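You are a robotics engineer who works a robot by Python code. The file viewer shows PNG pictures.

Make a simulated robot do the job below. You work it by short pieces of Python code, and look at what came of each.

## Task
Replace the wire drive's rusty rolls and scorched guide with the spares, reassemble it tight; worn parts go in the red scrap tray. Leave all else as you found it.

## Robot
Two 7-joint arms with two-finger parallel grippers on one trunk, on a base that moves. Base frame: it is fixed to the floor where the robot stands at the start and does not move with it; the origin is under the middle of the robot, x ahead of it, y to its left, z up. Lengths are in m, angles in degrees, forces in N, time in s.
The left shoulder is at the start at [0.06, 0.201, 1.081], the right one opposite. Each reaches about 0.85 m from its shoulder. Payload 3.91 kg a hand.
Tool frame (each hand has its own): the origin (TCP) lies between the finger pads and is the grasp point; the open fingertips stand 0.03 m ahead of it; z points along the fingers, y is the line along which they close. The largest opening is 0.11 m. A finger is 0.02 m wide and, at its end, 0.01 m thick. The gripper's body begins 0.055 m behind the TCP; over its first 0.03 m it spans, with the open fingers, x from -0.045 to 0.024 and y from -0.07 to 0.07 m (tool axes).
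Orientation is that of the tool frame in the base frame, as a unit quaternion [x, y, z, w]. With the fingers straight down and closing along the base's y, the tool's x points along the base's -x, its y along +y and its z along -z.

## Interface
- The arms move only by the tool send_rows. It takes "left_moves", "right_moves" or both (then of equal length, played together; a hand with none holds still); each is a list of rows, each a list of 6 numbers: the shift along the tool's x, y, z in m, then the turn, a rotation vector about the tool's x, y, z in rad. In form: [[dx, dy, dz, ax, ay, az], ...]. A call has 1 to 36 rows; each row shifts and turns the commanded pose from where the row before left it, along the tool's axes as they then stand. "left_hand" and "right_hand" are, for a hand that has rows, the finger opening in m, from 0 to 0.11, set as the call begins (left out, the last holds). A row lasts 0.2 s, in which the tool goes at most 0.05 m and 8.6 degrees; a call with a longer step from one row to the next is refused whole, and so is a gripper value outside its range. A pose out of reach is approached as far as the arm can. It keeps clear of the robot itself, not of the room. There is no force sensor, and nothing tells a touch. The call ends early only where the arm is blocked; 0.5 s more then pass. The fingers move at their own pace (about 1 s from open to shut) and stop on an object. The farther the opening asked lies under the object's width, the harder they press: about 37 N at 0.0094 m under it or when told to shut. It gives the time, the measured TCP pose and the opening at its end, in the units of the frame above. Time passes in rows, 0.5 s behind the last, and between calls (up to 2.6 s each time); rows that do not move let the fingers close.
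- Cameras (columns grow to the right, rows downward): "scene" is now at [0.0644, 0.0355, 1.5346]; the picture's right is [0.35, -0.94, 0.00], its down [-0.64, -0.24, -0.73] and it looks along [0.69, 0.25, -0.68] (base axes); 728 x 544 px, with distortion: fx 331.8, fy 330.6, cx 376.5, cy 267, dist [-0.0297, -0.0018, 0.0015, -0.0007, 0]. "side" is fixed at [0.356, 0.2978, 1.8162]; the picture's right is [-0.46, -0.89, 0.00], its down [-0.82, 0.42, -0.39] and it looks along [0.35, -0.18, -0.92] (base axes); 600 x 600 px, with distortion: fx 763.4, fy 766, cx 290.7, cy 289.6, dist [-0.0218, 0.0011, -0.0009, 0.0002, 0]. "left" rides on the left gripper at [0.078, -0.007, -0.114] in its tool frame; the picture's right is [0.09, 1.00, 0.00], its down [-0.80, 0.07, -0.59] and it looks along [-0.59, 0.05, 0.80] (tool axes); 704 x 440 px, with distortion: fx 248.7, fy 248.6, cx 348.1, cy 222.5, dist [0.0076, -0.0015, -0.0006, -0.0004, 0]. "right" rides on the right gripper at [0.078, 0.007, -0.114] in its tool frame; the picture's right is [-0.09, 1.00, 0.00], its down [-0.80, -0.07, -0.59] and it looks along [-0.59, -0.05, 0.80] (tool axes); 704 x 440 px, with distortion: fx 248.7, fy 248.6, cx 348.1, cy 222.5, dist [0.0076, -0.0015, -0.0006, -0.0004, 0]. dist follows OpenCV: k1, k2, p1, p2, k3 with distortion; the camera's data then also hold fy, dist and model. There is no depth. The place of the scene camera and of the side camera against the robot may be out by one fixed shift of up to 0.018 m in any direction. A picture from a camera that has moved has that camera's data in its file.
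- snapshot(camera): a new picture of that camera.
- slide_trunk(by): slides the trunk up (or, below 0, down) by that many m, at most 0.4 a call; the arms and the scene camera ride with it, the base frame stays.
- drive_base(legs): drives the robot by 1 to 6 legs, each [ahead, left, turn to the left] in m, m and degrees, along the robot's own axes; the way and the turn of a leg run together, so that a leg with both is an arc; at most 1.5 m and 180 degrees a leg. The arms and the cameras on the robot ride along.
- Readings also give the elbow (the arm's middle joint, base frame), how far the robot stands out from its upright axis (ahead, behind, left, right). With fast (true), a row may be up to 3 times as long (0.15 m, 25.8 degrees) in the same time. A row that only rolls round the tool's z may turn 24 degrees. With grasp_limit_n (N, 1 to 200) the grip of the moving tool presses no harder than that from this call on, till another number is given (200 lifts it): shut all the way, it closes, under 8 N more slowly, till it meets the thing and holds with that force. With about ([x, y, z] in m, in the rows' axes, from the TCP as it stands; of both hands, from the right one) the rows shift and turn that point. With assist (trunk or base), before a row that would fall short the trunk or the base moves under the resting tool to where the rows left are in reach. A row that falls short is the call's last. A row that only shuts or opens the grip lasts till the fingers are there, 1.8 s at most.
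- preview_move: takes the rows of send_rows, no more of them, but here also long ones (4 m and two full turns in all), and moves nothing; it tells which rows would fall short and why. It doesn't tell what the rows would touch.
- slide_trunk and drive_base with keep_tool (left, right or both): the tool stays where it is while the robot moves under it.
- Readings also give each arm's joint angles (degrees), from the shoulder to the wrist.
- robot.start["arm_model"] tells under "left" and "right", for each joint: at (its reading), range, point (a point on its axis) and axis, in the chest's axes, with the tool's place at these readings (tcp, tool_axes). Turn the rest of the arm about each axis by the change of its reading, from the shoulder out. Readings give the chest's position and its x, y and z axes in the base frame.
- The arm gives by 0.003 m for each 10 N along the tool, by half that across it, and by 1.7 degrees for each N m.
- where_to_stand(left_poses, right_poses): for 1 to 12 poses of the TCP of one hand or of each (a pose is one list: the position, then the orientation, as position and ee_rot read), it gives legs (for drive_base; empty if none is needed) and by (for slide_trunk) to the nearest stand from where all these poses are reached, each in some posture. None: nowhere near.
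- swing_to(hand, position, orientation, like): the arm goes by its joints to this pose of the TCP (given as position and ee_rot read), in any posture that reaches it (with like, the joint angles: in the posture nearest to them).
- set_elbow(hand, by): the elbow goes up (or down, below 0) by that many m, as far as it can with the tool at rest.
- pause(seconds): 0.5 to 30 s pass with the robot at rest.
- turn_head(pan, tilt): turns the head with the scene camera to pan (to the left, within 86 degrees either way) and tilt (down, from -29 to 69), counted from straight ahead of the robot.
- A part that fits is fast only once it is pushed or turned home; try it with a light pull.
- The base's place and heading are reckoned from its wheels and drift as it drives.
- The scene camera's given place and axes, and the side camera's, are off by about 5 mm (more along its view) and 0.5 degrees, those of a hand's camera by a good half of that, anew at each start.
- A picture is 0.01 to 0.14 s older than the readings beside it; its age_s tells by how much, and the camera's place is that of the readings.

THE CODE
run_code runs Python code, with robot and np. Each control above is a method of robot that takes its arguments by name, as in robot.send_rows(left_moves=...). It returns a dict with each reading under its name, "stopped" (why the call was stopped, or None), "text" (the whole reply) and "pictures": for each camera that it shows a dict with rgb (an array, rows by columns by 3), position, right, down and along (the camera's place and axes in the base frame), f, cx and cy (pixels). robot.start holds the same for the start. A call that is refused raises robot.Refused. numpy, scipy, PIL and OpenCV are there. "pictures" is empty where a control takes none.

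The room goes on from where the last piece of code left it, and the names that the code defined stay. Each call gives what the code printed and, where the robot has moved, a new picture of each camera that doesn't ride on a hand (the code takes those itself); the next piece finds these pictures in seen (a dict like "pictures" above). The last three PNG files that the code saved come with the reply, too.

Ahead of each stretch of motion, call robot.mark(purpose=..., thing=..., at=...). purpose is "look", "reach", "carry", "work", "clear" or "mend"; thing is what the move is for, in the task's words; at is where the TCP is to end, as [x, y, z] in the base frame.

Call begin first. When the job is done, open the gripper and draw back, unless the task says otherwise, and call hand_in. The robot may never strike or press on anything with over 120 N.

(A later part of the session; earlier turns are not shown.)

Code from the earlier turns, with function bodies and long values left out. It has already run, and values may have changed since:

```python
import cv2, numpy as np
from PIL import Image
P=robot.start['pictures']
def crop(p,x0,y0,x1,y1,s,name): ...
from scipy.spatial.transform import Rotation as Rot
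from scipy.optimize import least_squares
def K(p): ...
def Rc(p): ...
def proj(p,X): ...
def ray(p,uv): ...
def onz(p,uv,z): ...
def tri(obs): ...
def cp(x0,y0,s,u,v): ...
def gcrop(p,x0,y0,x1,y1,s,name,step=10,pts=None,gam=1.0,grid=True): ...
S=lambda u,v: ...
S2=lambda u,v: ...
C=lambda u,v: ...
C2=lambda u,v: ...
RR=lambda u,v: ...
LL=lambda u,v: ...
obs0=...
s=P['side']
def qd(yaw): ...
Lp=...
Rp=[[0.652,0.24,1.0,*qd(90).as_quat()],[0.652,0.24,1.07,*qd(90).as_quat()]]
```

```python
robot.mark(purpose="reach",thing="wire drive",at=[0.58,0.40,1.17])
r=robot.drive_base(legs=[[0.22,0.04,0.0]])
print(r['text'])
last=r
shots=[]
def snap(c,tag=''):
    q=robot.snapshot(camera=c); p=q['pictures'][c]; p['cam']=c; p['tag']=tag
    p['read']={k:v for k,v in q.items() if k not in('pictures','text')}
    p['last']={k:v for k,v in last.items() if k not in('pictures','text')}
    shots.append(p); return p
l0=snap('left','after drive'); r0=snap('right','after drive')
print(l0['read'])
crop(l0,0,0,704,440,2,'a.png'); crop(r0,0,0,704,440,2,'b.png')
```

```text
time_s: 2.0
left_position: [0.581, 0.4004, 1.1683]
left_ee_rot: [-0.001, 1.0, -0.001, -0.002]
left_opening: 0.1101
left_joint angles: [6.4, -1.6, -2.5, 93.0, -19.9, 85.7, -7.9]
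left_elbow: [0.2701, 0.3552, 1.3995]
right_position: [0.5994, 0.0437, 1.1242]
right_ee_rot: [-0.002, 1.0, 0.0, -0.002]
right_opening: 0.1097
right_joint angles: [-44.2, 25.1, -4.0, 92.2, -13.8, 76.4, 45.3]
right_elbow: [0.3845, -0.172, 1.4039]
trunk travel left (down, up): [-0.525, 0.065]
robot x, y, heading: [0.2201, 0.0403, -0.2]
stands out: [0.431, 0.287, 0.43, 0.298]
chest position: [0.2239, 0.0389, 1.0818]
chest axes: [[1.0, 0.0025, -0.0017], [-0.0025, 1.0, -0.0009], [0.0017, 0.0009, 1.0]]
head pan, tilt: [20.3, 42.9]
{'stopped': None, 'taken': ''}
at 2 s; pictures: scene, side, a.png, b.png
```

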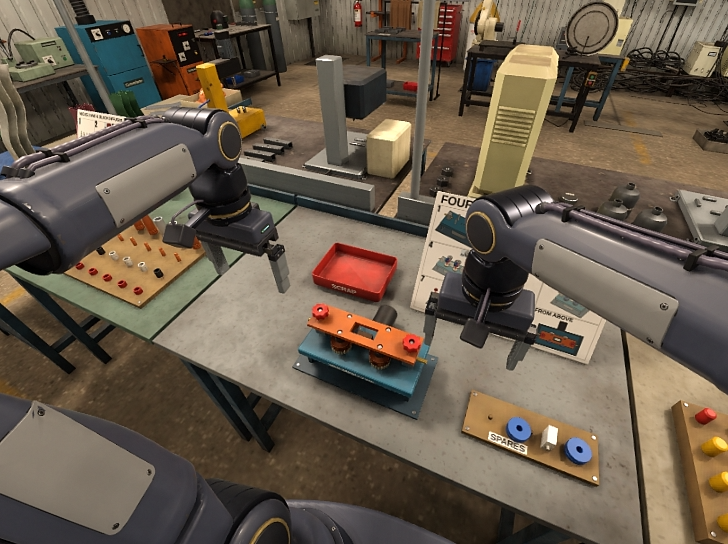

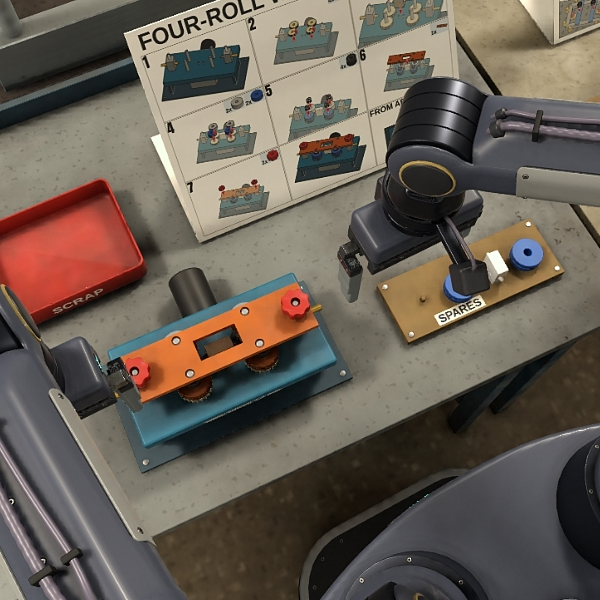

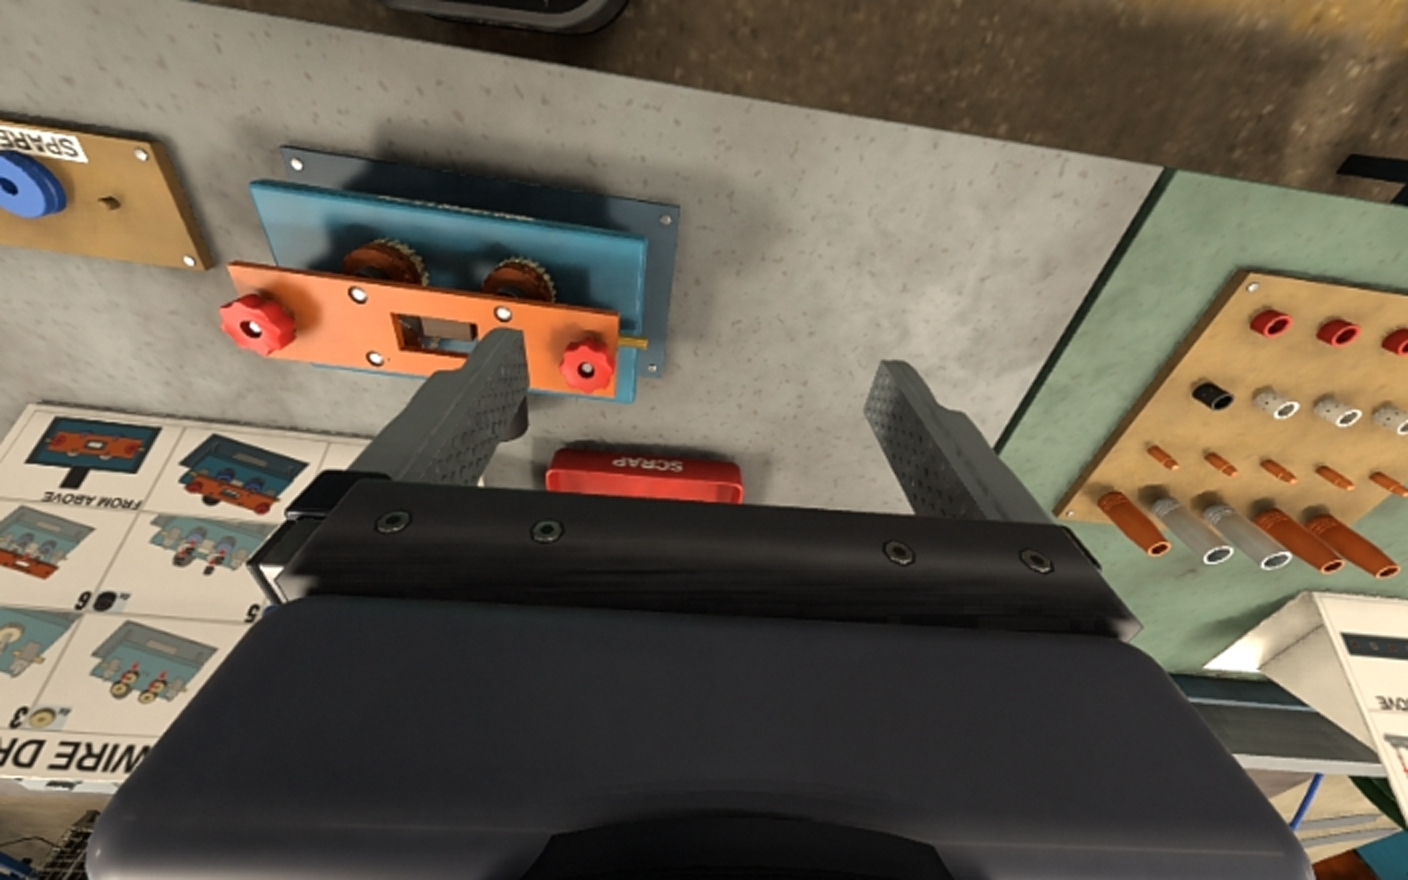

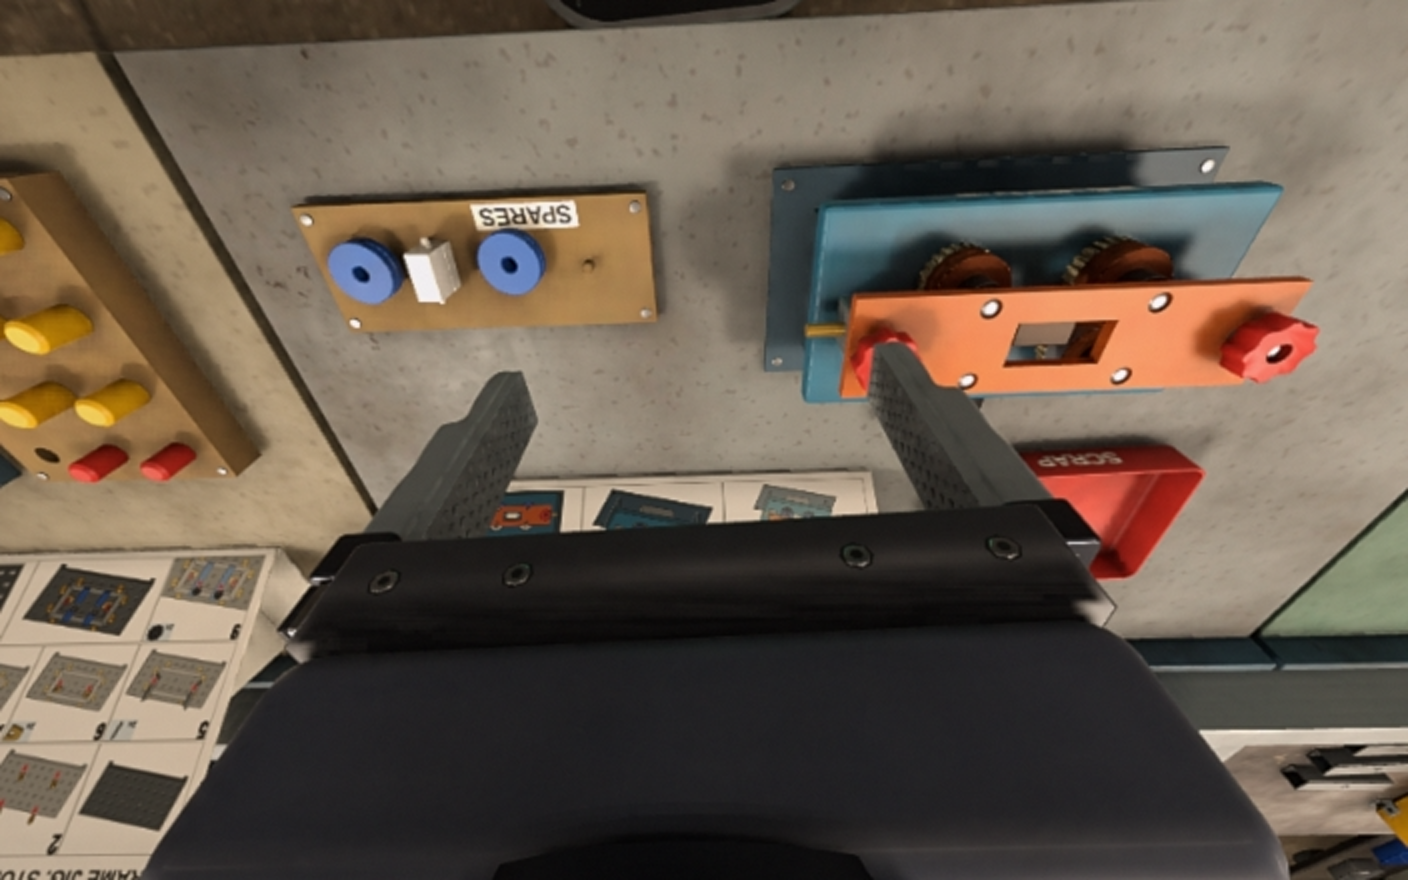

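```python
sc1=seen['scene']; sd1=seen['side']
print({a:b for a,b in sd1.items() if a!='rgb'})
print({a:b for a,b in l0.items() if a not in('rgb','last')})
gcrop(l0,100,65,350,210,6,'a.png')
gcrop(r0,375,65,665,210,5,'b.png')
gcrop(sc1,285,295,445,425,9,'c.png')
```

```text
{'position': array([0.356 , 0.2978, 1.8162]), 'right': array([-0.4559, -0.89  ,  0.    ]), 'down': array([-0.8199,  0.42  , -0.389 ]), 'along': array([ 0.3462, -0.1773, -0.9212]), 'f': 763.4, 'cx': 290.7, 'cy': 289.6, 'fy': 766.0, 'dist': array([-0.0218,  0.0011, -0.0009,  0.0002,  0.    ]), 'model': 'radial', 'age_s': 0.081}
{'position': array([0.5029, 0.3935, 1.2842]), 'right': array([-0.0907,  0.9959, -0.0016]), 'down': array([0.8035, 0.0741, 0.5908]), 'along': array([ 0.5885,  0.0523, -0.8068]), 'f': 248.7, 'cx': 348.1, 'cy': 222.5, 'fy': 248.6, 'dist': array([ 0.0076, -0.0015, -0.0006, -0.0004,  0.    ]), 'model': 'radial', 'age_s': 0.025, 'cam': 'left', 'tag': 'after drive', 'read': {'stopped': None, 'taken': ''}}
at 2 s; pictures: a.png, b.png, c.png
```

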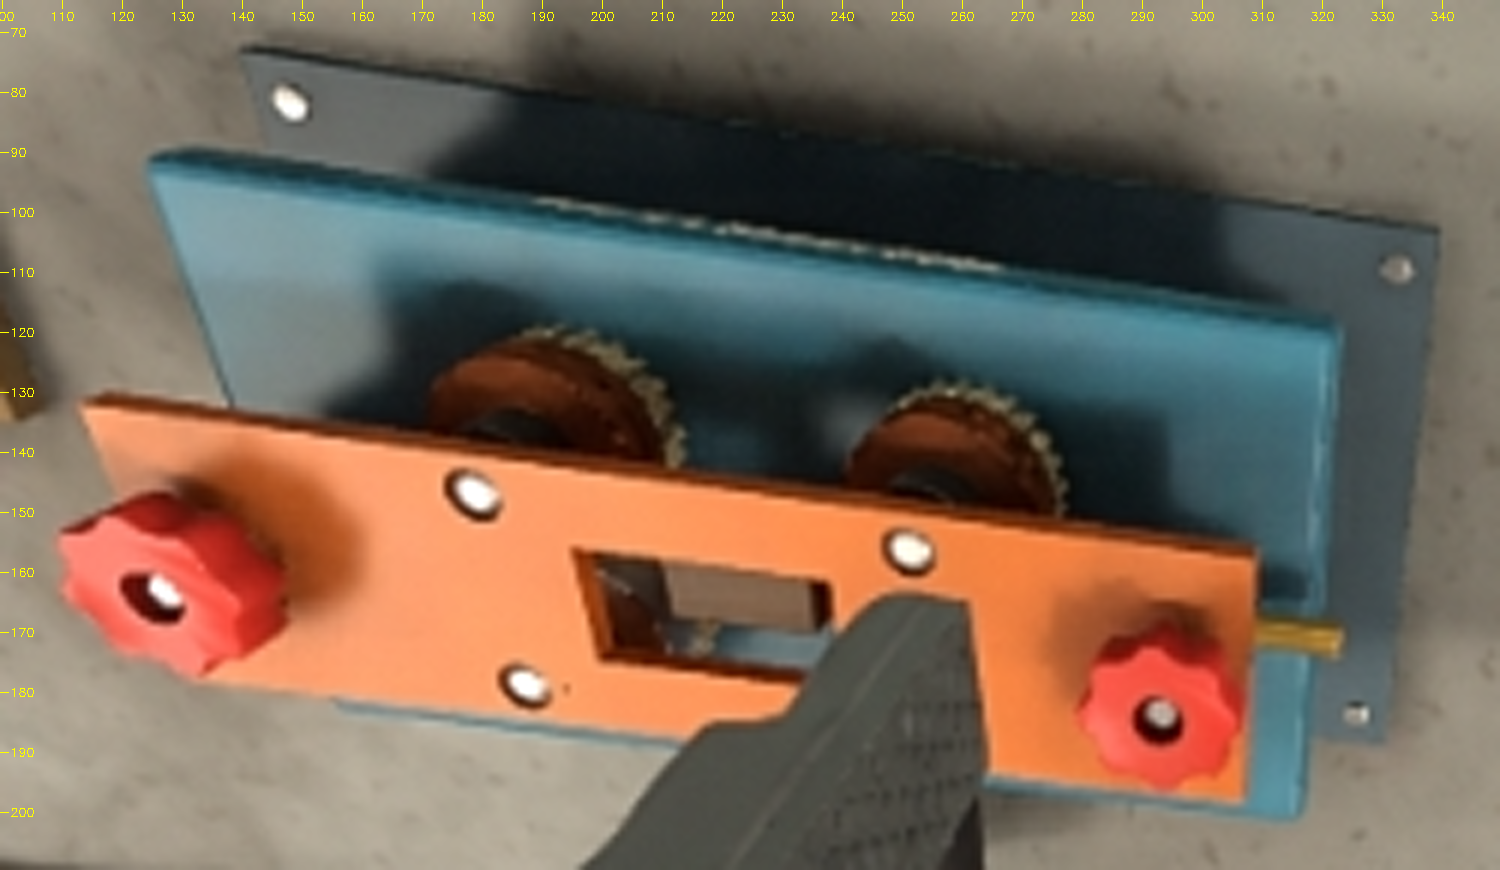

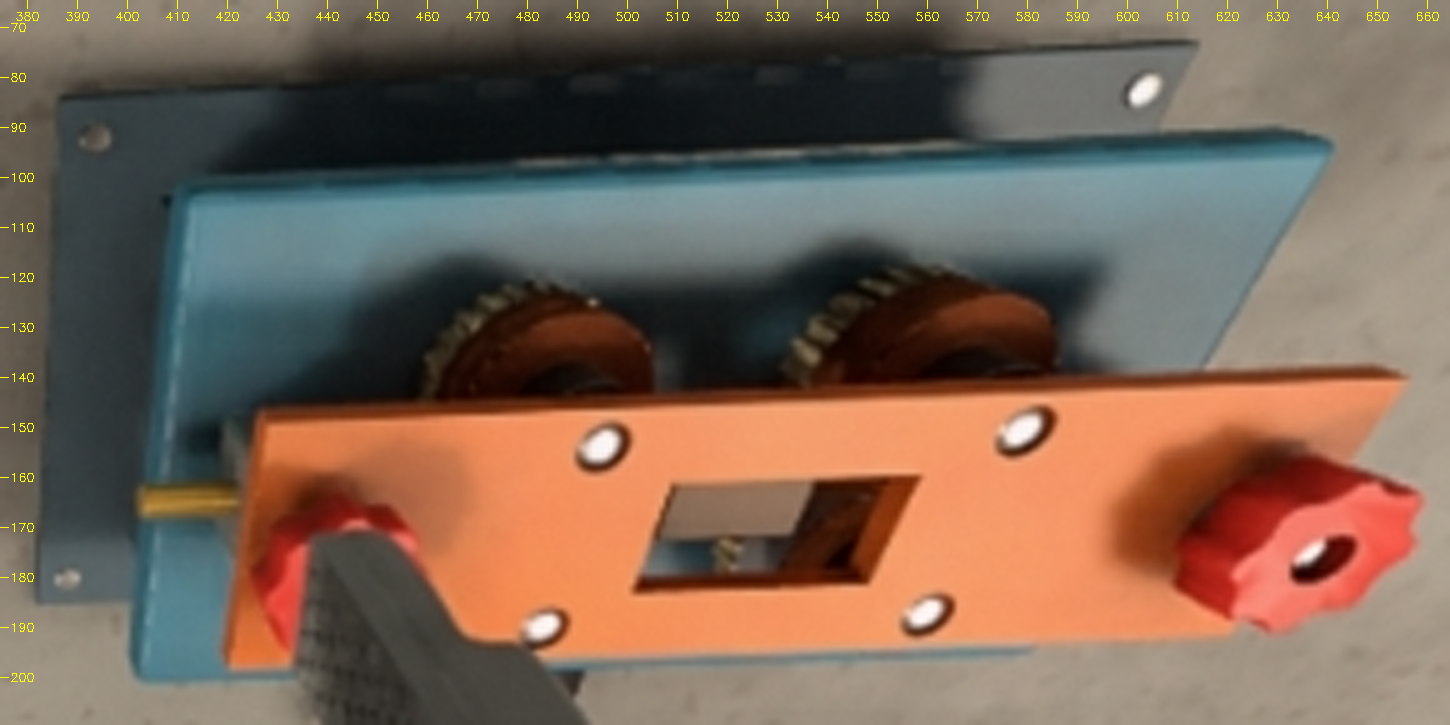

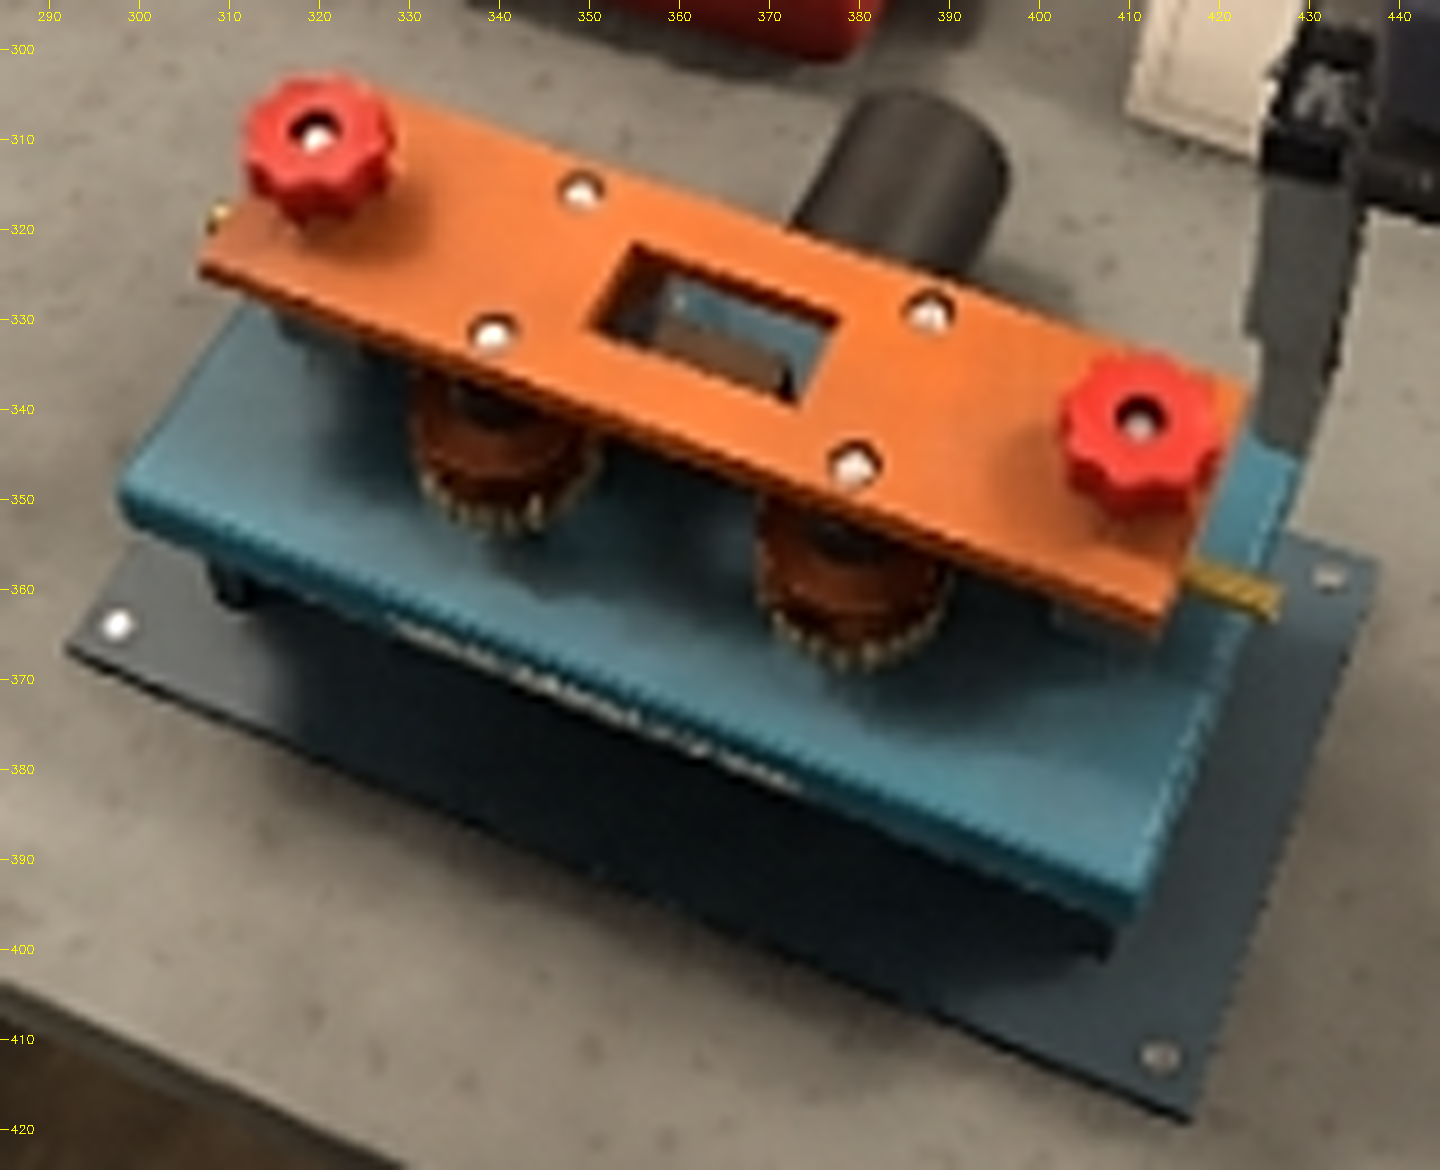

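```python
A_=lambda u,v:cp(100,65,6,u,v); B_=lambda u,v:cp(375,65,5,u,v); C_=lambda u,v:cp(285,295,9,u,v)
H2=lambda u,v:cp(0,0,2,u,v)
views=[]
def addview(p,cam,obs,pre=False):
    views.append(dict(p=p,cam=cam,obs={k:np.array(v,float) for k,v in obs.items()},pre=pre))
side_obs={k:o['side'] for k,o in obs0.items() if not k.startswith('deck')}
side_obs.update(boltBL=S(99,650),plBL=S(127,597),plBR=S(1035,209),wFL=S(559,604),wFR=S(765,511),wBL=S(516,504),wBR=S(722,420))
addview(P['side'],'side',side_obs)
for c in('scene','left','right'):
    addview(P[c],c,{k:o[c] for k,o in obs0.items() if c in o and not k.startswith('deck')},pre=True)
addview(l0,'left',dict(boltFR=A_(290,103),boltFL=A_(1397,268),boltBL=A_(1357,713),pFR=A_(473,494),pFL=A_(909,552),pBR=A_(525,685),knobR=A_(153,597),knobL=A_(1158,720),plFR=A_(79,406),plFL=A_(1259,556),plBL=A_(1246,802),wFR=A_(571,547),wBR=A_(599,660),spFL=H2(141.5,154.5),spBL=H2(188.5,260.5)))
addview(r0,'right',dict(boltFR=B_(95,138),boltFL=B_(1144,90),boltBR=B_(67,579),pFR=B_(602,447),pFL=B_(1025,431),pBR=B_(544,627),pBL=B_(927,614),knobL=B_(1323,558),plFL=B_(1409,378),plFR=B_(258,420),plBR=B_(224,668),wFR=B_(672,484),wFL=B_(922,476),wBR=B_(633,593),wBL=B_(868,583),spFL=H2(634,207),spBL=H2(645,313),spFR=H2(306,219),spBR=H2(355,323),rollA=H2(509,264),rollB=H2(360,273.5)))
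addview(sc1,'scene',dict(boltFL=C_(117,625),boltFR=C_(1159,1056),boltBR=C_(1329,574),pFL=C_(493,332),pFR=C_(855,463),pBL=C_(581,190),pBR=C_(929,311),knobL=C_(316,130),knobR=C_(1140,418),plFL=C_(198,261),plFR=C_(1162,616),plBR=C_(1252,388),wFL=C_(585,326),wFR=C_(800,407),wBL=C_(637,241),wBR=C_(842,318)))
par=dict(cx=.650,cy=.24,yaw=-2.5,bx=.065,by=.135,bz=.868,px=.0215,py=.043,pz=.989,ky=.098,kz=1.007,lx=.029,ly=.115,wx=.011,wy=.022,
         sx=.615,sy=-.113,syaw=-2.5,sbx=.038,sby=.115,sbz=.872)
free={'rollA':np.array([.608,-.086,.889]),'rollB':np.array([.608,-.194,.889])}
def D(u,v,z,q=None):
    q=q or par; a=np.radians(q['yaw'])
    return np.array([q['cx']+u*np.cos(a)-v*np.sin(a),q['cy']+u*np.sin(a)+v*np.cos(a),z])
def Dinv(X,q=None):
    q=q or par; a=np.radians(q['yaw']); d=np.array(X[:2])-[q['cx'],q['cy']]
    return np.array([d[0]*np.cos(a)+d[1]*np.sin(a),-d[0]*np.sin(a)+d[1]*np.cos(a),X[2]])
def model(q,fr):
    M=dict(fr)
    for f,su in(('F',-1),('B',1)):
        for l,sv in(('L',1),('R',-1)):
            M['bolt'+f+l]=D(su*q['bx'],sv*q['by'],q['bz'],q)
            M['p'+f+l]=D(su*q['px'],sv*q['py'],q['pz'],q)
            M['pl'+f+l]=D(su*q['lx'],sv*q['ly'],q['pz'],q)
            M['w'+f+l]=D(su*q['wx'],sv*q['wy'],q['pz'],q)
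            a=np.radians(q['syaw']);u=su*q['sbx'];v=sv*q['sby']
            M['sp'+f+l]=np.array([q['sx']+u*np.cos(a)-v*np.sin(a),q['sy']+u*np.sin(a)+v*np.cos(a),q['sbz']])
    M['knobL']=D(0,q['ky'],q['kz'],q);M['knobR']=D(0,-q['ky'],q['kz'],q)
    return M
cal={c:np.zeros(6) for c in('side','scene','left','right')}
def adj(p,e):   # correction in the camera's own axes
    R=Rc(p); q=dict(p); q['position']=p['position']+R.T@e[:3]
    R2=(R.T@Rot.from_rotvec(e[3:]).as_matrix()).T
    q['right'],q['down'],q['along']=R2; return q
def odo(p,o):
    Rz=Rot.from_euler('z',o[2]).as_matrix(); q=dict(p); q['position']=Rz@p['position']+[o[0],o[1],0]
    for k in('right','down','along'): q[k]=Rz@p[k]
    return q
calsig={'side':[.012]*3+[.009]*3,'scene':[.012]*3+[.009]*3,'left':[.003]*3+[.005]*3,'right':[.003]*3+[.005]*3}
odov=np.zeros(3)
def BA(verbose=True,spx=0.4):
    global odov
    pk=list(par);fk=list(free);ck=list(cal)
    x0=np.concatenate([[par[k] for k in pk],*[free[k] for k in fk],*[cal[k] for k in ck],odov,*[v.get('e',np.zeros(6)) for v in views]])
    def un(x):
        i=len(pk);q=dict(zip(pk,x[:i]));fr={k:x[i+3*j:i+3*j+3] for j,k in enumerate(fk)};i+=3*len(fk)
        c={k:x[i+6*j:i+6*j+6] for j,k in enumerate(ck)};i+=6*len(ck);o=x[i:i+3];i+=3
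        return q,fr,c,o,x[i:].reshape(-1,6)
    def cam(v,c,o,e):
        p=odo(v['p'],o) if v['pre'] else v['p']
        return adj(adj(p,c[v['cam']]),e)
    def res(x):
        q,fr,c,o,E=un(x);M=model(q,fr);out=[]
        for v,e in zip(views,E):
            ks=list(v['obs']);p=cam(v,c,o,e)
            out.append(((proj(p,[M[k] for k in ks])-np.array([v['obs'][k] for k in ks]))/spx).ravel())
            out.append(e/(np.array([.0007]*3+[.0025]*3) if v['cam']!='side' else 1e-5))
        for k in ck: out.append(c[k]/calsig[k])
        out.append(o/[.004,.004,.005])
        return np.concatenate(out)
    s=least_squares(res,x0,loss='soft_l1',f_scale=2,x_scale='jac')
    q,fr,c,o,E=un(s.x);par.update(q);free.update(fr);cal.update(c);odov=o;M=model(q,fr)
    for v,e in zip(views,E):
        v['e']=e;v['pc']=cam(v,c,o,e)
        d={k:proj(v['pc'],M[k])[0]-u for k,u in v['obs'].items()}
        if verbose: print(v['cam'],'rms %.2f'%np.sqrt(np.mean(np.square(list(d.values())))),'e',e[:3]*1000,np.degrees(e[3:]).round(2),{k:x.round(1).tolist() for k,x in d.items() if np.abs(x).max()>.8})
    if verbose:
        print({k:round(float(x),4) for k,x in par.items()});print(free);print({k:(x[:3]*1000,np.degrees(x[3:])) for k,x in cal.items()},o)
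    return M
M=BA()
print(M['knobL'],M['knobR'])
```

```text
side rms 0.30 e [ 0. -0. -0.] [-0. -0.  0.] {'boltBR': [-1.1, 0.8]}
scene rms 0.22 e [0.055  0.0673 0.3347] [ 0.   -0.01  0.03] {}
left rms 0.13 e [ 0.2131 -0.0272 -0.0914] [ 0.02  0.03 -0.01] {}
right rms 0.18 e [-0.2672  0.2334 -0.4576] [-0.12  0.02  0.02] {}
left rms 0.24 e [-0.1933  0.1307  0.1691] [-0.    0.    0.03] {}
right rms 0.27 e [ 0.2409 -0.363   0.3465] [ 0.1  -0.03 -0.06] {'plFR': [1.3, 0.3]}
scene rms 0.21 e [-0.0428 -0.0717 -0.3039] [-0.03 -0.01 -0.02] {}
{'cx': 0.6541, 'cy': 0.2389, 'yaw': -2.5575, 'bx': 0.0657, 'by': 0.1368, 'bz': 0.8628, 'px': 0.0217, 'py': 0.0434, 'pz': 0.9809, 'ky': 0.099, 'kz': 1.001, 'lx': 0.0299, 'ly': 0.1154, 'wx': 0.0129, 'wy': 0.026, 'sx': 0.6184, 'sy': -0.1142, 'syaw': -2.5379, 'sbx': 0.0374, 'sby': 0.1135, 'sbz': 0.8687}
{'rollA': array([ 0.6125, -0.0895,  0.8846]), 'rollB': array([ 0.6104, -0.1954,  0.8848])}
{'side': (array([ 3.3741, -4.3858, -1.6467]), array([-0.046 , -0.1079,  0.2447])), 'scene': (array([ 3.5769, -1.2246,  9.0116]), array([-0.3957, -0.2722,  0.0505])), 'left': (array([0.3544, 1.9908, 1.4502]), array([0.0566, 0.1539, 0.0665])), 'right': (array([-0.4654, -2.3975, -1.8955]), array([-0.0878, -0.0743, -0.1488]))} [ 0.0002 -0.0011  0.0014]
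[0.6585 0.3378 1.001 ] [0.6496 0.14   1.001 ]
at 2 s; pictures: none, as the robot has not moved
```

```python
def T(pos,quat):
    M_=np.eye(4);M_[:3,:3]=Rot.from_quat(quat).as_matrix();M_[:3,3]=pos;return M_
def toolcam(p,pos,quat):
    Tt=T(pos,quat);q=dict(p);R=Tt[:3,:3].T
    q['position']=R@(p['position']-Tt[:3,3])
    for k,a in zip(('right','down','along'),Rc(p)): q[k]=R@a
    return q
for c,pp,rd in(('left',P['left'],robot.start),('left',l0,last),('right',P['right'],robot.start),('right',r0,last)):
    t=toolcam(pp,rd[c+'_position'],rd[c+'_ee_rot']);print(c,t['position'],t['right'],t['down'],t['along'],rd[c+'_ee_rot'])
tcL=toolcam(l0,last['left_position'],last['left_ee_rot']);tcR=toolcam(r0,last['right_position'],last['right_ee_rot'])
def fpts(w):
    return [[x,sg*w/2,z] for sg in(-1,1) for x in(-.01,0,.01) for z in(.03,.02,.01,0,-.01,-.02)]
a=[]
for nm,pp,t in(('left',P['left'],tcL),('right',P['right'],tcR)):
    pts=proj(adj(t,cal[nm]),fpts(.11))
    gcrop(pp,170,155,280,275,7,nm+'1.png',pts=pts,gam=.7);gcrop(pp,420,155,530,275,7,nm+'2.png',pts=pts,gam=.7)
    Image.fromarray(np.hstack([np.array(Image.open(nm+'1.png')),np.array(Image.open(nm+'2.png'))])).save(nm+'.png')
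import os
for n in('left','right'): Image.open(n+'.png').save(n+'_f.png')
```

```text
left [ 0.0777 -0.0065 -0.1134] [0.0881 0.9961 0.0015] [-0.8002  0.0717 -0.5955] [-0.5933  0.0513  0.8034] [0.0, 1.0, 0.0, -0.001]
left [ 0.0786 -0.007  -0.1156] [ 0.0887  0.9961 -0.    ] [-0.8012  0.0713 -0.5941] [-0.5918  0.0527  0.8044] [-0.001, 1.0, -0.001, -0.002]
right [ 0.0775  0.0068 -0.1123] [-0.0873  0.9962  0.0006] [-0.8008 -0.0698 -0.5948] [-0.5925 -0.0524  0.8039] [0.0, 1.0, 0.0, -0.001]
right [ 0.077   0.0077 -0.1133] [-0.0891  0.996   0.0017] [-0.7994 -0.0705 -0.5966] [-0.5941 -0.0545  0.8025] [-0.002, 1.0, 0.0, -0.002]
at 2 s; pictures: right.png, left_f.png, right_f.png
```

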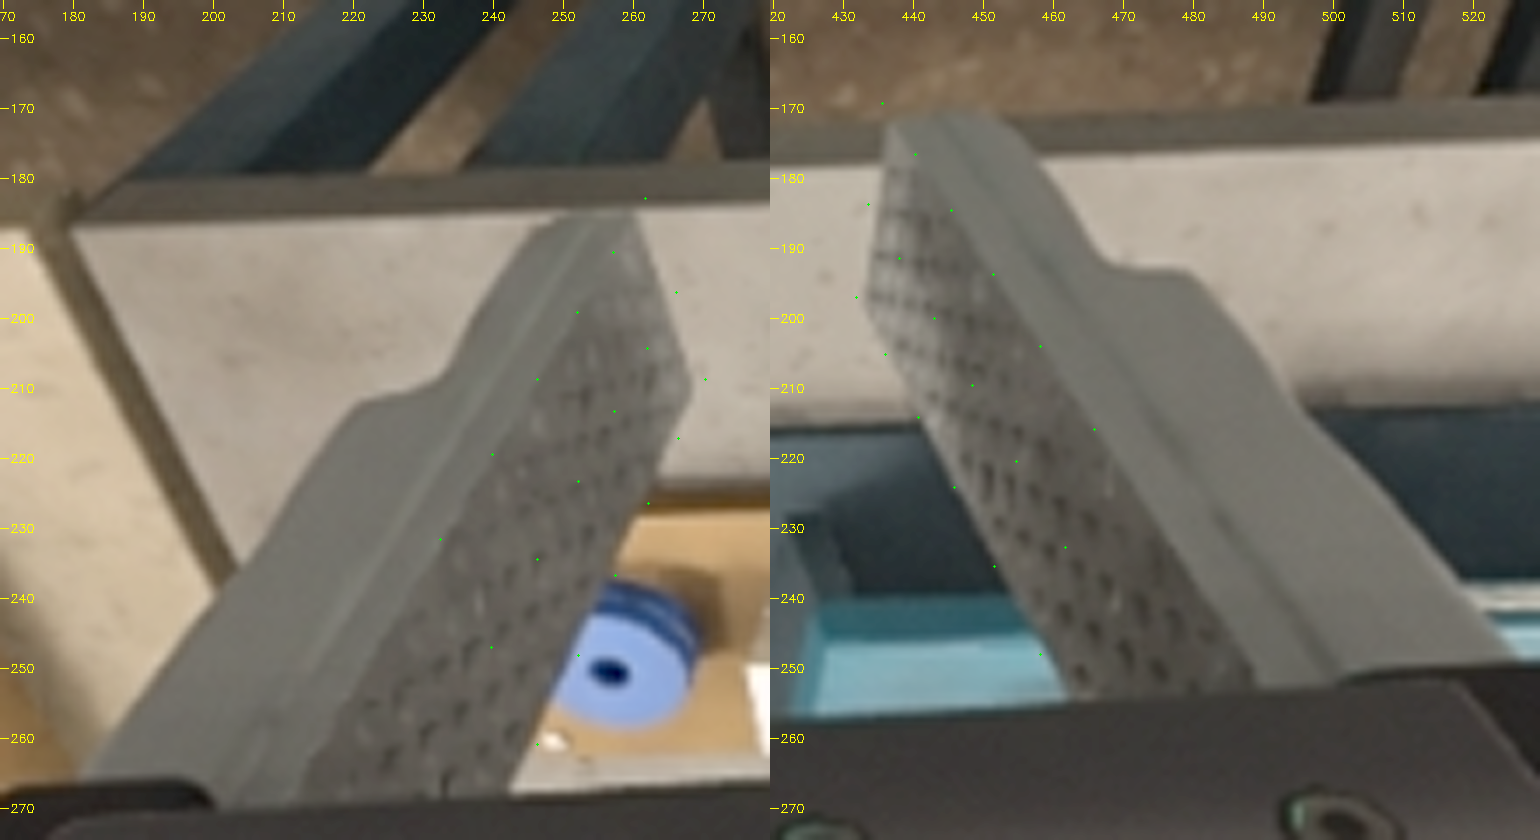

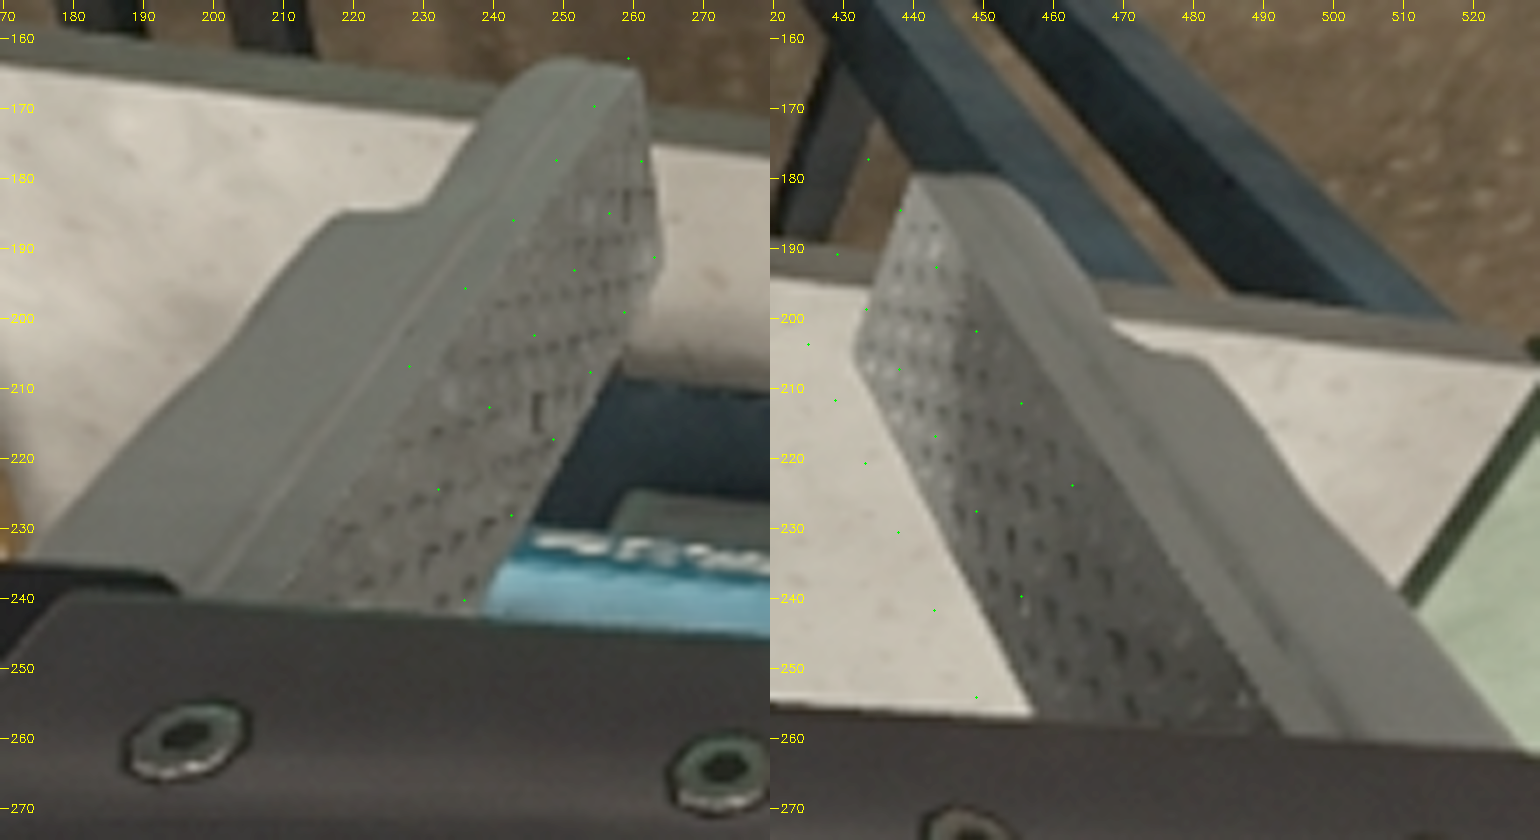

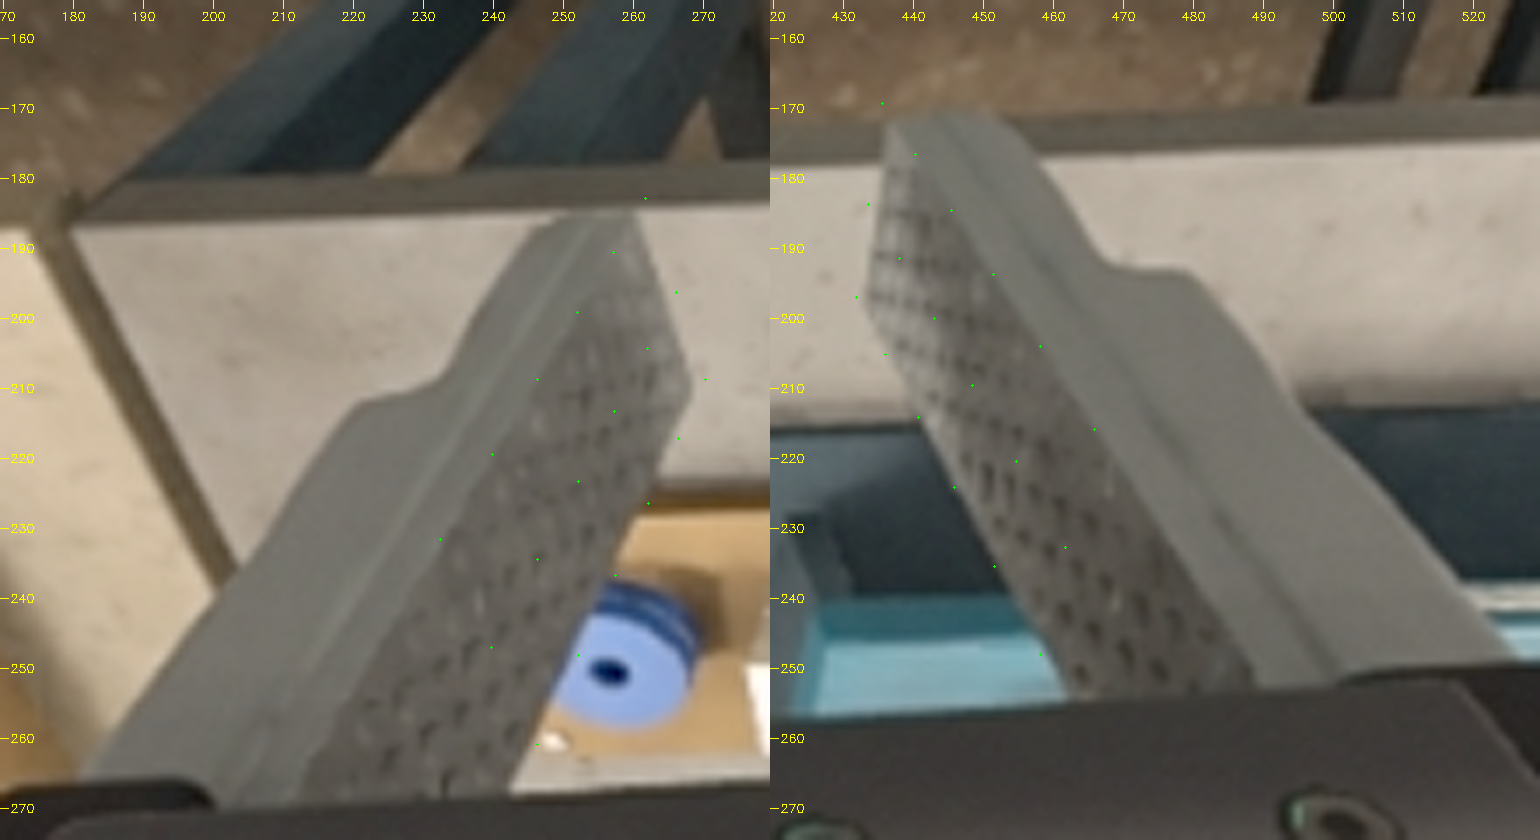

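```python
def mk_mount(sg):
    p=dict(l0); p['position']=np.array([.0777,-.007*sg,-.1137])
    p['right']=np.array([.0883*sg,.9961,0]);p['down']=np.array([-.8004,.0708*sg,-.595]);p['along']=np.array([-.593,.0527*sg,.8036]);return p
mount={'left':mk_mount(1),'right':mk_mount(-1)}
def camT(p):
    M_=np.eye(4);M_[:3,:3]=Rc(p).T;M_[:3,3]=p['position'];return M_
def tool_from(p,h): return camT(p)@np.linalg.inv(camT(mount[h]))
toolobs={'left':[([.0097,-.055,.03],(260.8,164.3)),([-.0097,-.055,.03],(264.4,192.5)),([.0097,.055,.03],(440,179.5)),([-.0097,.055,.03],(431.4,205.5))],
         'right':[([.0097,-.055,.03],(260,184.6)),([-.0097,-.055,.03],(268.5,211)),([.0097,.055,.03],(436.3,171.8)),([-.0097,.055,.03],(432.9,199))]}
def BA(verbose=True,spx=0.35,show=0):
    global odov,M
    pk=list(par);fk=list(free);ck=list(cal)
    x0=np.concatenate([[par[k] for k in pk],*[free[k] for k in fk],*[cal[k] for k in ck],odov,*[v.get('e',np.zeros(6)) for v in views]])
    def un(x):
        i=len(pk);q=dict(zip(pk,x[:i]));fr={k:x[i+3*j:i+3*j+3] for j,k in enumerate(fk)};i+=3*len(fk)
        c={k:x[i+6*j:i+6*j+6] for j,k in enumerate(ck)};i+=6*len(ck);o=x[i:i+3];i+=3
        return q,fr,c,o,x[i:].reshape(-1,6)
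    def cam(v,c,o,e):
        p=odo(v['p'],o) if v['pre'] else v['p']
        return adj(adj(p,c[v['cam']]),e)
    def tres(c,h): return proj(adj(mount[h],c[h]),[a for a,b in toolobs[h]])-np.array([b for a,b in toolobs[h]])
    def res(x):
        q,fr,c,o,E=un(x);M=model(q,fr);out=[]
        for v,e in zip(views,E):
            ks=list(v['obs']);p=cam(v,c,o,e)
            out.append(((proj(p,[M[k] for k in ks])-np.array([v['obs'][k] for k in ks]))/spx).ravel())
            out.append(e/(np.array([.0004]*3+[.0015]*3) if v['cam']!='side' else 1e-5))
        for k in ck: out.append(c[k]/calsig[k])
        for h in toolobs: out.append(tres(c,h).ravel()/.5)
        out.append(o/[.004,.004,.005])
        return np.concatenate(out)
    s=least_squares(res,x0,loss='soft_l1',f_scale=2,x_scale='jac')
    q,fr,c,o,E=un(s.x);par.update(q);free.update(fr);cal.update(c);odov=o;M=model(q,fr)
    for i,(v,e) in enumerate(zip(views,E)):
        v['e']=e;v['pc']=cam(v,c,o,e)
        d={k:proj(v['pc'],M[k])[0]-u for k,u in v['obs'].items()}
        if verbose and i>=show: print(i,v['cam'],'rms %.2f'%np.sqrt(np.mean(np.square(list(d.values())))),'e',(e[:3]*1000).round(2),np.degrees(e[3:]).round(2),{k:x.round(1).tolist() for k,x in d.items() if np.abs(x).max()>.8})
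    if verbose:
        print({k:round(float(x),4) for k,x in par.items()});print(free);print({k:((x[:3]*1000).round(1),np.degrees(x[3:]).round(2)) for k,x in cal.items()},o)
        for h in toolobs: print(h,tres(c,h).round(1).tolist())
    return M
M=BA()
print(M['knobL'],M['knobR'])
for h,a,b in(('left',P['left'],l0),('right',P['right'],r0)):
    for pp in(a,b):
        t=tool_from(pp,h);print(h,t[:3,3],(Rot.from_matrix(t[:3,:3])*qd(0).inv()).as_rotvec(degrees=True))
# knob lobes from the side picture
def polar(p,c,z,name,R=.024):
    n=400;g=np.linspace(-R,R,n);U,V=np.meshgrid(g,g)
    X=np.stack([c[0]-V.ravel(),c[1]-U.ravel(),np.full(n*n,z)],1)
    uv=proj(p,X).astype(np.float32).reshape(n,n,2)
    return cv2.remap(p['rgb'],uv[...,0],uv[...,1],cv2.INTER_CUBIC)
ims=[polar(views[i]['pc'],M[k],par['kz'],'') for k,i in(('knobL',0),('knobL',4),('knobR',0),('knobR',6))]
Image.fromarray(np.hstack(ims)).save('a.png')
```

```text
0 side rms 0.30 e [ 0. -0.  0.] [-0. -0.  0.] {'boltBR': [-1.1, 0.8]}
1 scene rms 0.23 e [0.03 0.02 0.16] [ 0.01 -0.    0.02] {}
2 left rms 0.14 e [ 0.13 -0.03 -0.03] [ 0.01  0.03 -0.01] {}
3 right rms 0.19 e [-0.15  0.22 -0.33] [-0.12  0.01  0.03] {}
4 left rms 0.24 e [-0.08  0.06  0.14] [-0.01  0.    0.02] {}
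5 right rms 0.28 e [ 0.1  -0.25  0.2 ] [ 0.09 -0.02 -0.04] {'plFR': [1.3, 0.4]}
6 scene rms 0.21 e [-0.02 -0.02 -0.14] [-0.02 -0.01 -0.02] {}
{'cx': 0.6538, 'cy': 0.2381, 'yaw': -2.4375, 'bx': 0.0651, 'by': 0.1357, 'bz': 0.863, 'px': 0.0215, 'py': 0.0431, 'pz': 0.9801, 'ky': 0.0982, 'kz': 1.0, 'lx': 0.0297, 'ly': 0.1145, 'wx': 0.0128, 'wy': 0.0258, 'sx': 0.6192, 'sy': -0.1122, 'syaw': -2.4223, 'sbx': 0.0371, 'sby': 0.1125, 'sbz': 0.8688}
{'rollA': array([ 0.6132, -0.0877,  0.8846]), 'rollB': array([ 0.6114, -0.1927,  0.8847])}
{'side': (array([ 4.3, -3.8,  6.6]), array([-0.04, -0.17,  0.14])), 'scene': (array([ 5.1,  0.6, 14.8]), array([-0.42, -0.38, -0.02])), 'left': (array([-2.3,  0.4,  4.2]), array([ 0.07,  0.25, -0.02])), 'right': (array([ 0.1, -3.7,  1.3]), array([-0.14,  0.  , -0.24]))} [ 0.0022 -0.0013  0.0015]
left [[-0.0, 0.0], [-0.1, 0.1], [0.2, -0.2], [-0.2, 0.0]]
right [[0.1, 0.6], [0.1, -0.5], [0.1, -0.1], [-0.3, -0.0]]
[0.6579 0.3362 1.    ] [0.6496 0.1399 1.    ]
left [0.3589 0.3594 1.1703] [-0.0884  0.0865 -0.0086]
left [0.58   0.4004 1.1701] [-0.1245  0.3031  0.1384]
right [0.3772 0.0035 1.1231] [-0.0244  0.1442  0.0569]
right [0.6003 0.0441 1.1239] [-0.1006  0.1351  0.1829]
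at 2 s; pictures: a.png
```

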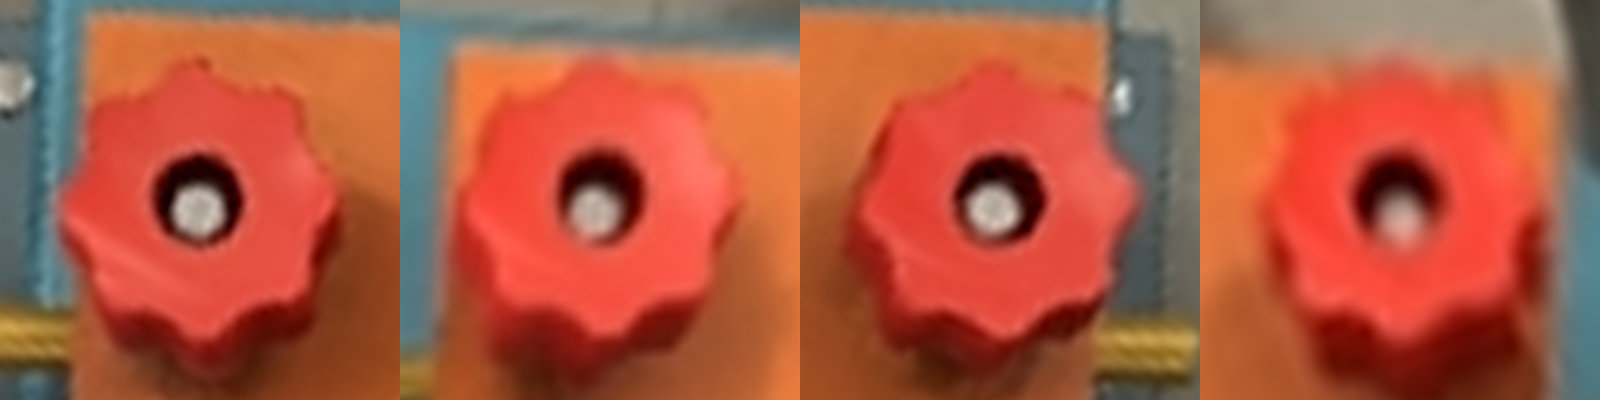

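```python
from scipy.interpolate import splprep, splev
def pose(pos,yaw): return T(pos,qd(yaw).as_quat())
cmd={'left':tool_from(l0,'left'),'right':tool_from(r0,'right')}
cyaw={'left':0.14,'right':0.18}
def path_pts(p0,wps,rad):
    pts=[np.array(p0,float)]+[np.array(w,float) for w in wps];out=[pts[0]]
    for i in range(1,len(pts)-1):
        a,b,c=pts[i-1],pts[i],pts[i+1];r=rad[i-1] if isinstance(rad,(list,tuple)) else rad
        la=np.linalg.norm((b-a)[:3]);lc=np.linalg.norm((c-b)[:3])
        s=b+(a-b)*min(r/max(la,1e-9),.5 if i>1 else .9);e=b+(c-b)*min(r/max(lc,1e-9),.5 if i<len(pts)-2 else .9)
        for t in np.linspace(0,1,12): out.append((1-t)**2*s+2*t*(1-t)*b+t*t*e)
    out.append(pts[-1]);return np.array(out)
def plan(h,wps,v=0.04,w=8.2,rad=0.03,n=None,ease=True,tilt=None):
    # wps: [x,y,z,yaw]; gives poses at the ends of the rows
    p0=[*cmd[h][:3,3],cyaw[h]];Q=path_pts(p0,wps,rad)
    d=np.maximum(np.linalg.norm(np.diff(Q[:,:3],axis=0),axis=1)/v,np.abs(np.diff(Q[:,3]))/w)+1e-9
    s=np.r_[0,np.cumsum(d)];L=s[-1]
    if n is None: n=int(np.ceil(L+(1.3 if ease and L>1 else 0)))
    n=max(n,1);wt=np.ones(n)
    if ease and n>=3:
        wt[0]=.55;wt[-1]=.4
        if n>=5: wt[-2]=.8
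    t=np.cumsum(wt)/wt.sum()*L
    W=np.stack([np.interp(t,s,Q[:,i]) for i in range(4)],1)
    return [pose(x[:3],x[3]) for x in W],W[-1,3]
def rows_of(h,poses):
    rows=[];c=cmd[h]
    for p_ in poses:
        d=np.linalg.inv(c)@p_;rv=Rot.from_matrix(d[:3,:3]).as_rotvec();row=np.r_[d[:3,3],rv];row[np.abs(row)<1e-9]=0
        rows.append(row.tolist());c=p_
    return rows
def brief(r):
    print('t',r['time_s'],'stopped',r['stopped'])
    for h in('left','right'):
        if h+'_position' in r: print(' ',h,r[h+'_position'],'cmd',cmd[h][:3,3],'yaw %.1f'%cyaw[h],'open',r[h+'_opening'],'j',r[h+'_joint angles'])
def go(left=None,right=None,lh=None,rh=None,pre=0,post=0,preview=False,quiet=False,extra={},**kw):
    global last
    pl={}
    for h,wp in(('left',left),('right',right)):
        if wp is not None: pl[h]=plan(h,wp,**kw) if len(wp) else ([cmd[h].copy()],cyaw[h])
    n=max(len(p[0]) for p in pl.values());args={}
    for h,(ps,y) in pl.items():
        ps=[cmd[h]]*pre+ps+[ps[-1]]*(n-len(ps)+post);pl[h]=(ps,y);args[h+'_moves']=rows_of(h,ps)
    if preview:
        print(robot.preview_move(**args)['text']);return
    if lh is not None: args['left_hand']=lh
    if rh is not None: args['right_hand']=rh
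    r=robot.send_rows(**args,**extra);last=r
    for h,(ps,y) in pl.items(): cmd[h]=ps[-1];cyaw[h]=y
    if r['stopped']: print('!!!!',r['text'])
    if not quiet: brief(r)
    return r
def look(h,tag=''):
    p=snap(h,tag);p['cmd']=cmd[h].copy();t=tool_from(p,h);p['tool']=t
    print(' ',h,'tool',t[:3,3],'err mm',((t[:3,3]-cmd[h][:3,3])*1000).round(2),'rot',(Rot.from_matrix(t[:3,:3]@cmd[h][:3,:3].T)).as_rotvec(degrees=True).round(2))
    p['pc']=adj(p,cal[h]);return p
kL=M['knobL'].copy()
wl=[[kL[0],kL[1],1.055,-155.5]];wr=[[0.60,-0.10,1.11,87.5]]
go(left=wl,right=wr,preview=True)
robot.mark(purpose="reach",thing="left knob of the wire drive",at=wl[0][:3])
r=go(left=wl,right=wr,lh=0.056,rh=0.085)
print(r['text'])
l1=look('left','hover knobL');r1=look('right','wait')
crop(l1,0,0,704,440,2,'a.png');crop(r1,0,0,704,440,2,'b.png')
```

```text
every row is in reach
t 7.3 stopped None
  left [0.6567, 0.3349, 1.0549] cmd [0.6579 0.3362 1.055 ] yaw -155.5 open 0.0556 j [10.1, 15.4, 7.7, 98.3, -24.3, 67.2, -148.5]
  right [0.5971, -0.1014, 1.1095] cmd [ 0.6  -0.1   1.11] yaw 87.5 open 0.0854 j [-20.9, 10.3, 3.1, 104.9, -19.8, 74.3, -56.1]
time_s: 7.3
left_position: [0.6567, 0.3349, 1.0549]
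left_ee_rot: [0.977, 0.214, 0.002, -0.001]
left_opening: 0.0556
left_joint angles: [10.1, 15.4, 7.7, 98.3, -24.3, 67.2, -148.5]
left_elbow: [0.369, 0.3682, 1.3852]
right_position: [0.5971, -0.1014, 1.1095]
right_ee_rot: [-0.69, 0.724, -0.001, -0.002]
right_opening: 0.0854
right_joint angles: [-20.9, 10.3, 3.1, 104.9, -19.8, 74.3, -56.1]
right_elbow: [0.3414, -0.2579, 1.4007]
left joints allow a turn about the tool's z of: [30.0, -360.0]
right joints allow a turn about the tool's z of: [230.0, -120.0]
trunk travel left (down, up): [-0.525, 0.065]
robot x, y, heading: [0.2199, 0.0403, -0.2]
stands out: [0.531, 0.287, 0.393, 0.366]
chest position: [0.2233, 0.0396, 1.0801]
chest axes: [[1.0, 0.0026, -0.0014], [-0.0026, 1.0, -0.0003], [0.0014, 0.0003, 1.0]]
head pan, tilt: [20.3, 42.9]
  left tool [0.6574 0.334  1.0564] err mm [-0.52 -2.19  1.39] rot [ 0.19 -0.24  0.18]
  right tool [ 0.5971 -0.1017  1.1098] err mm [-2.87 -1.71 -0.16] rot [-0.24  0.22 -0.28]
at 7 s; pictures: scene, side, a.png, b.png
```

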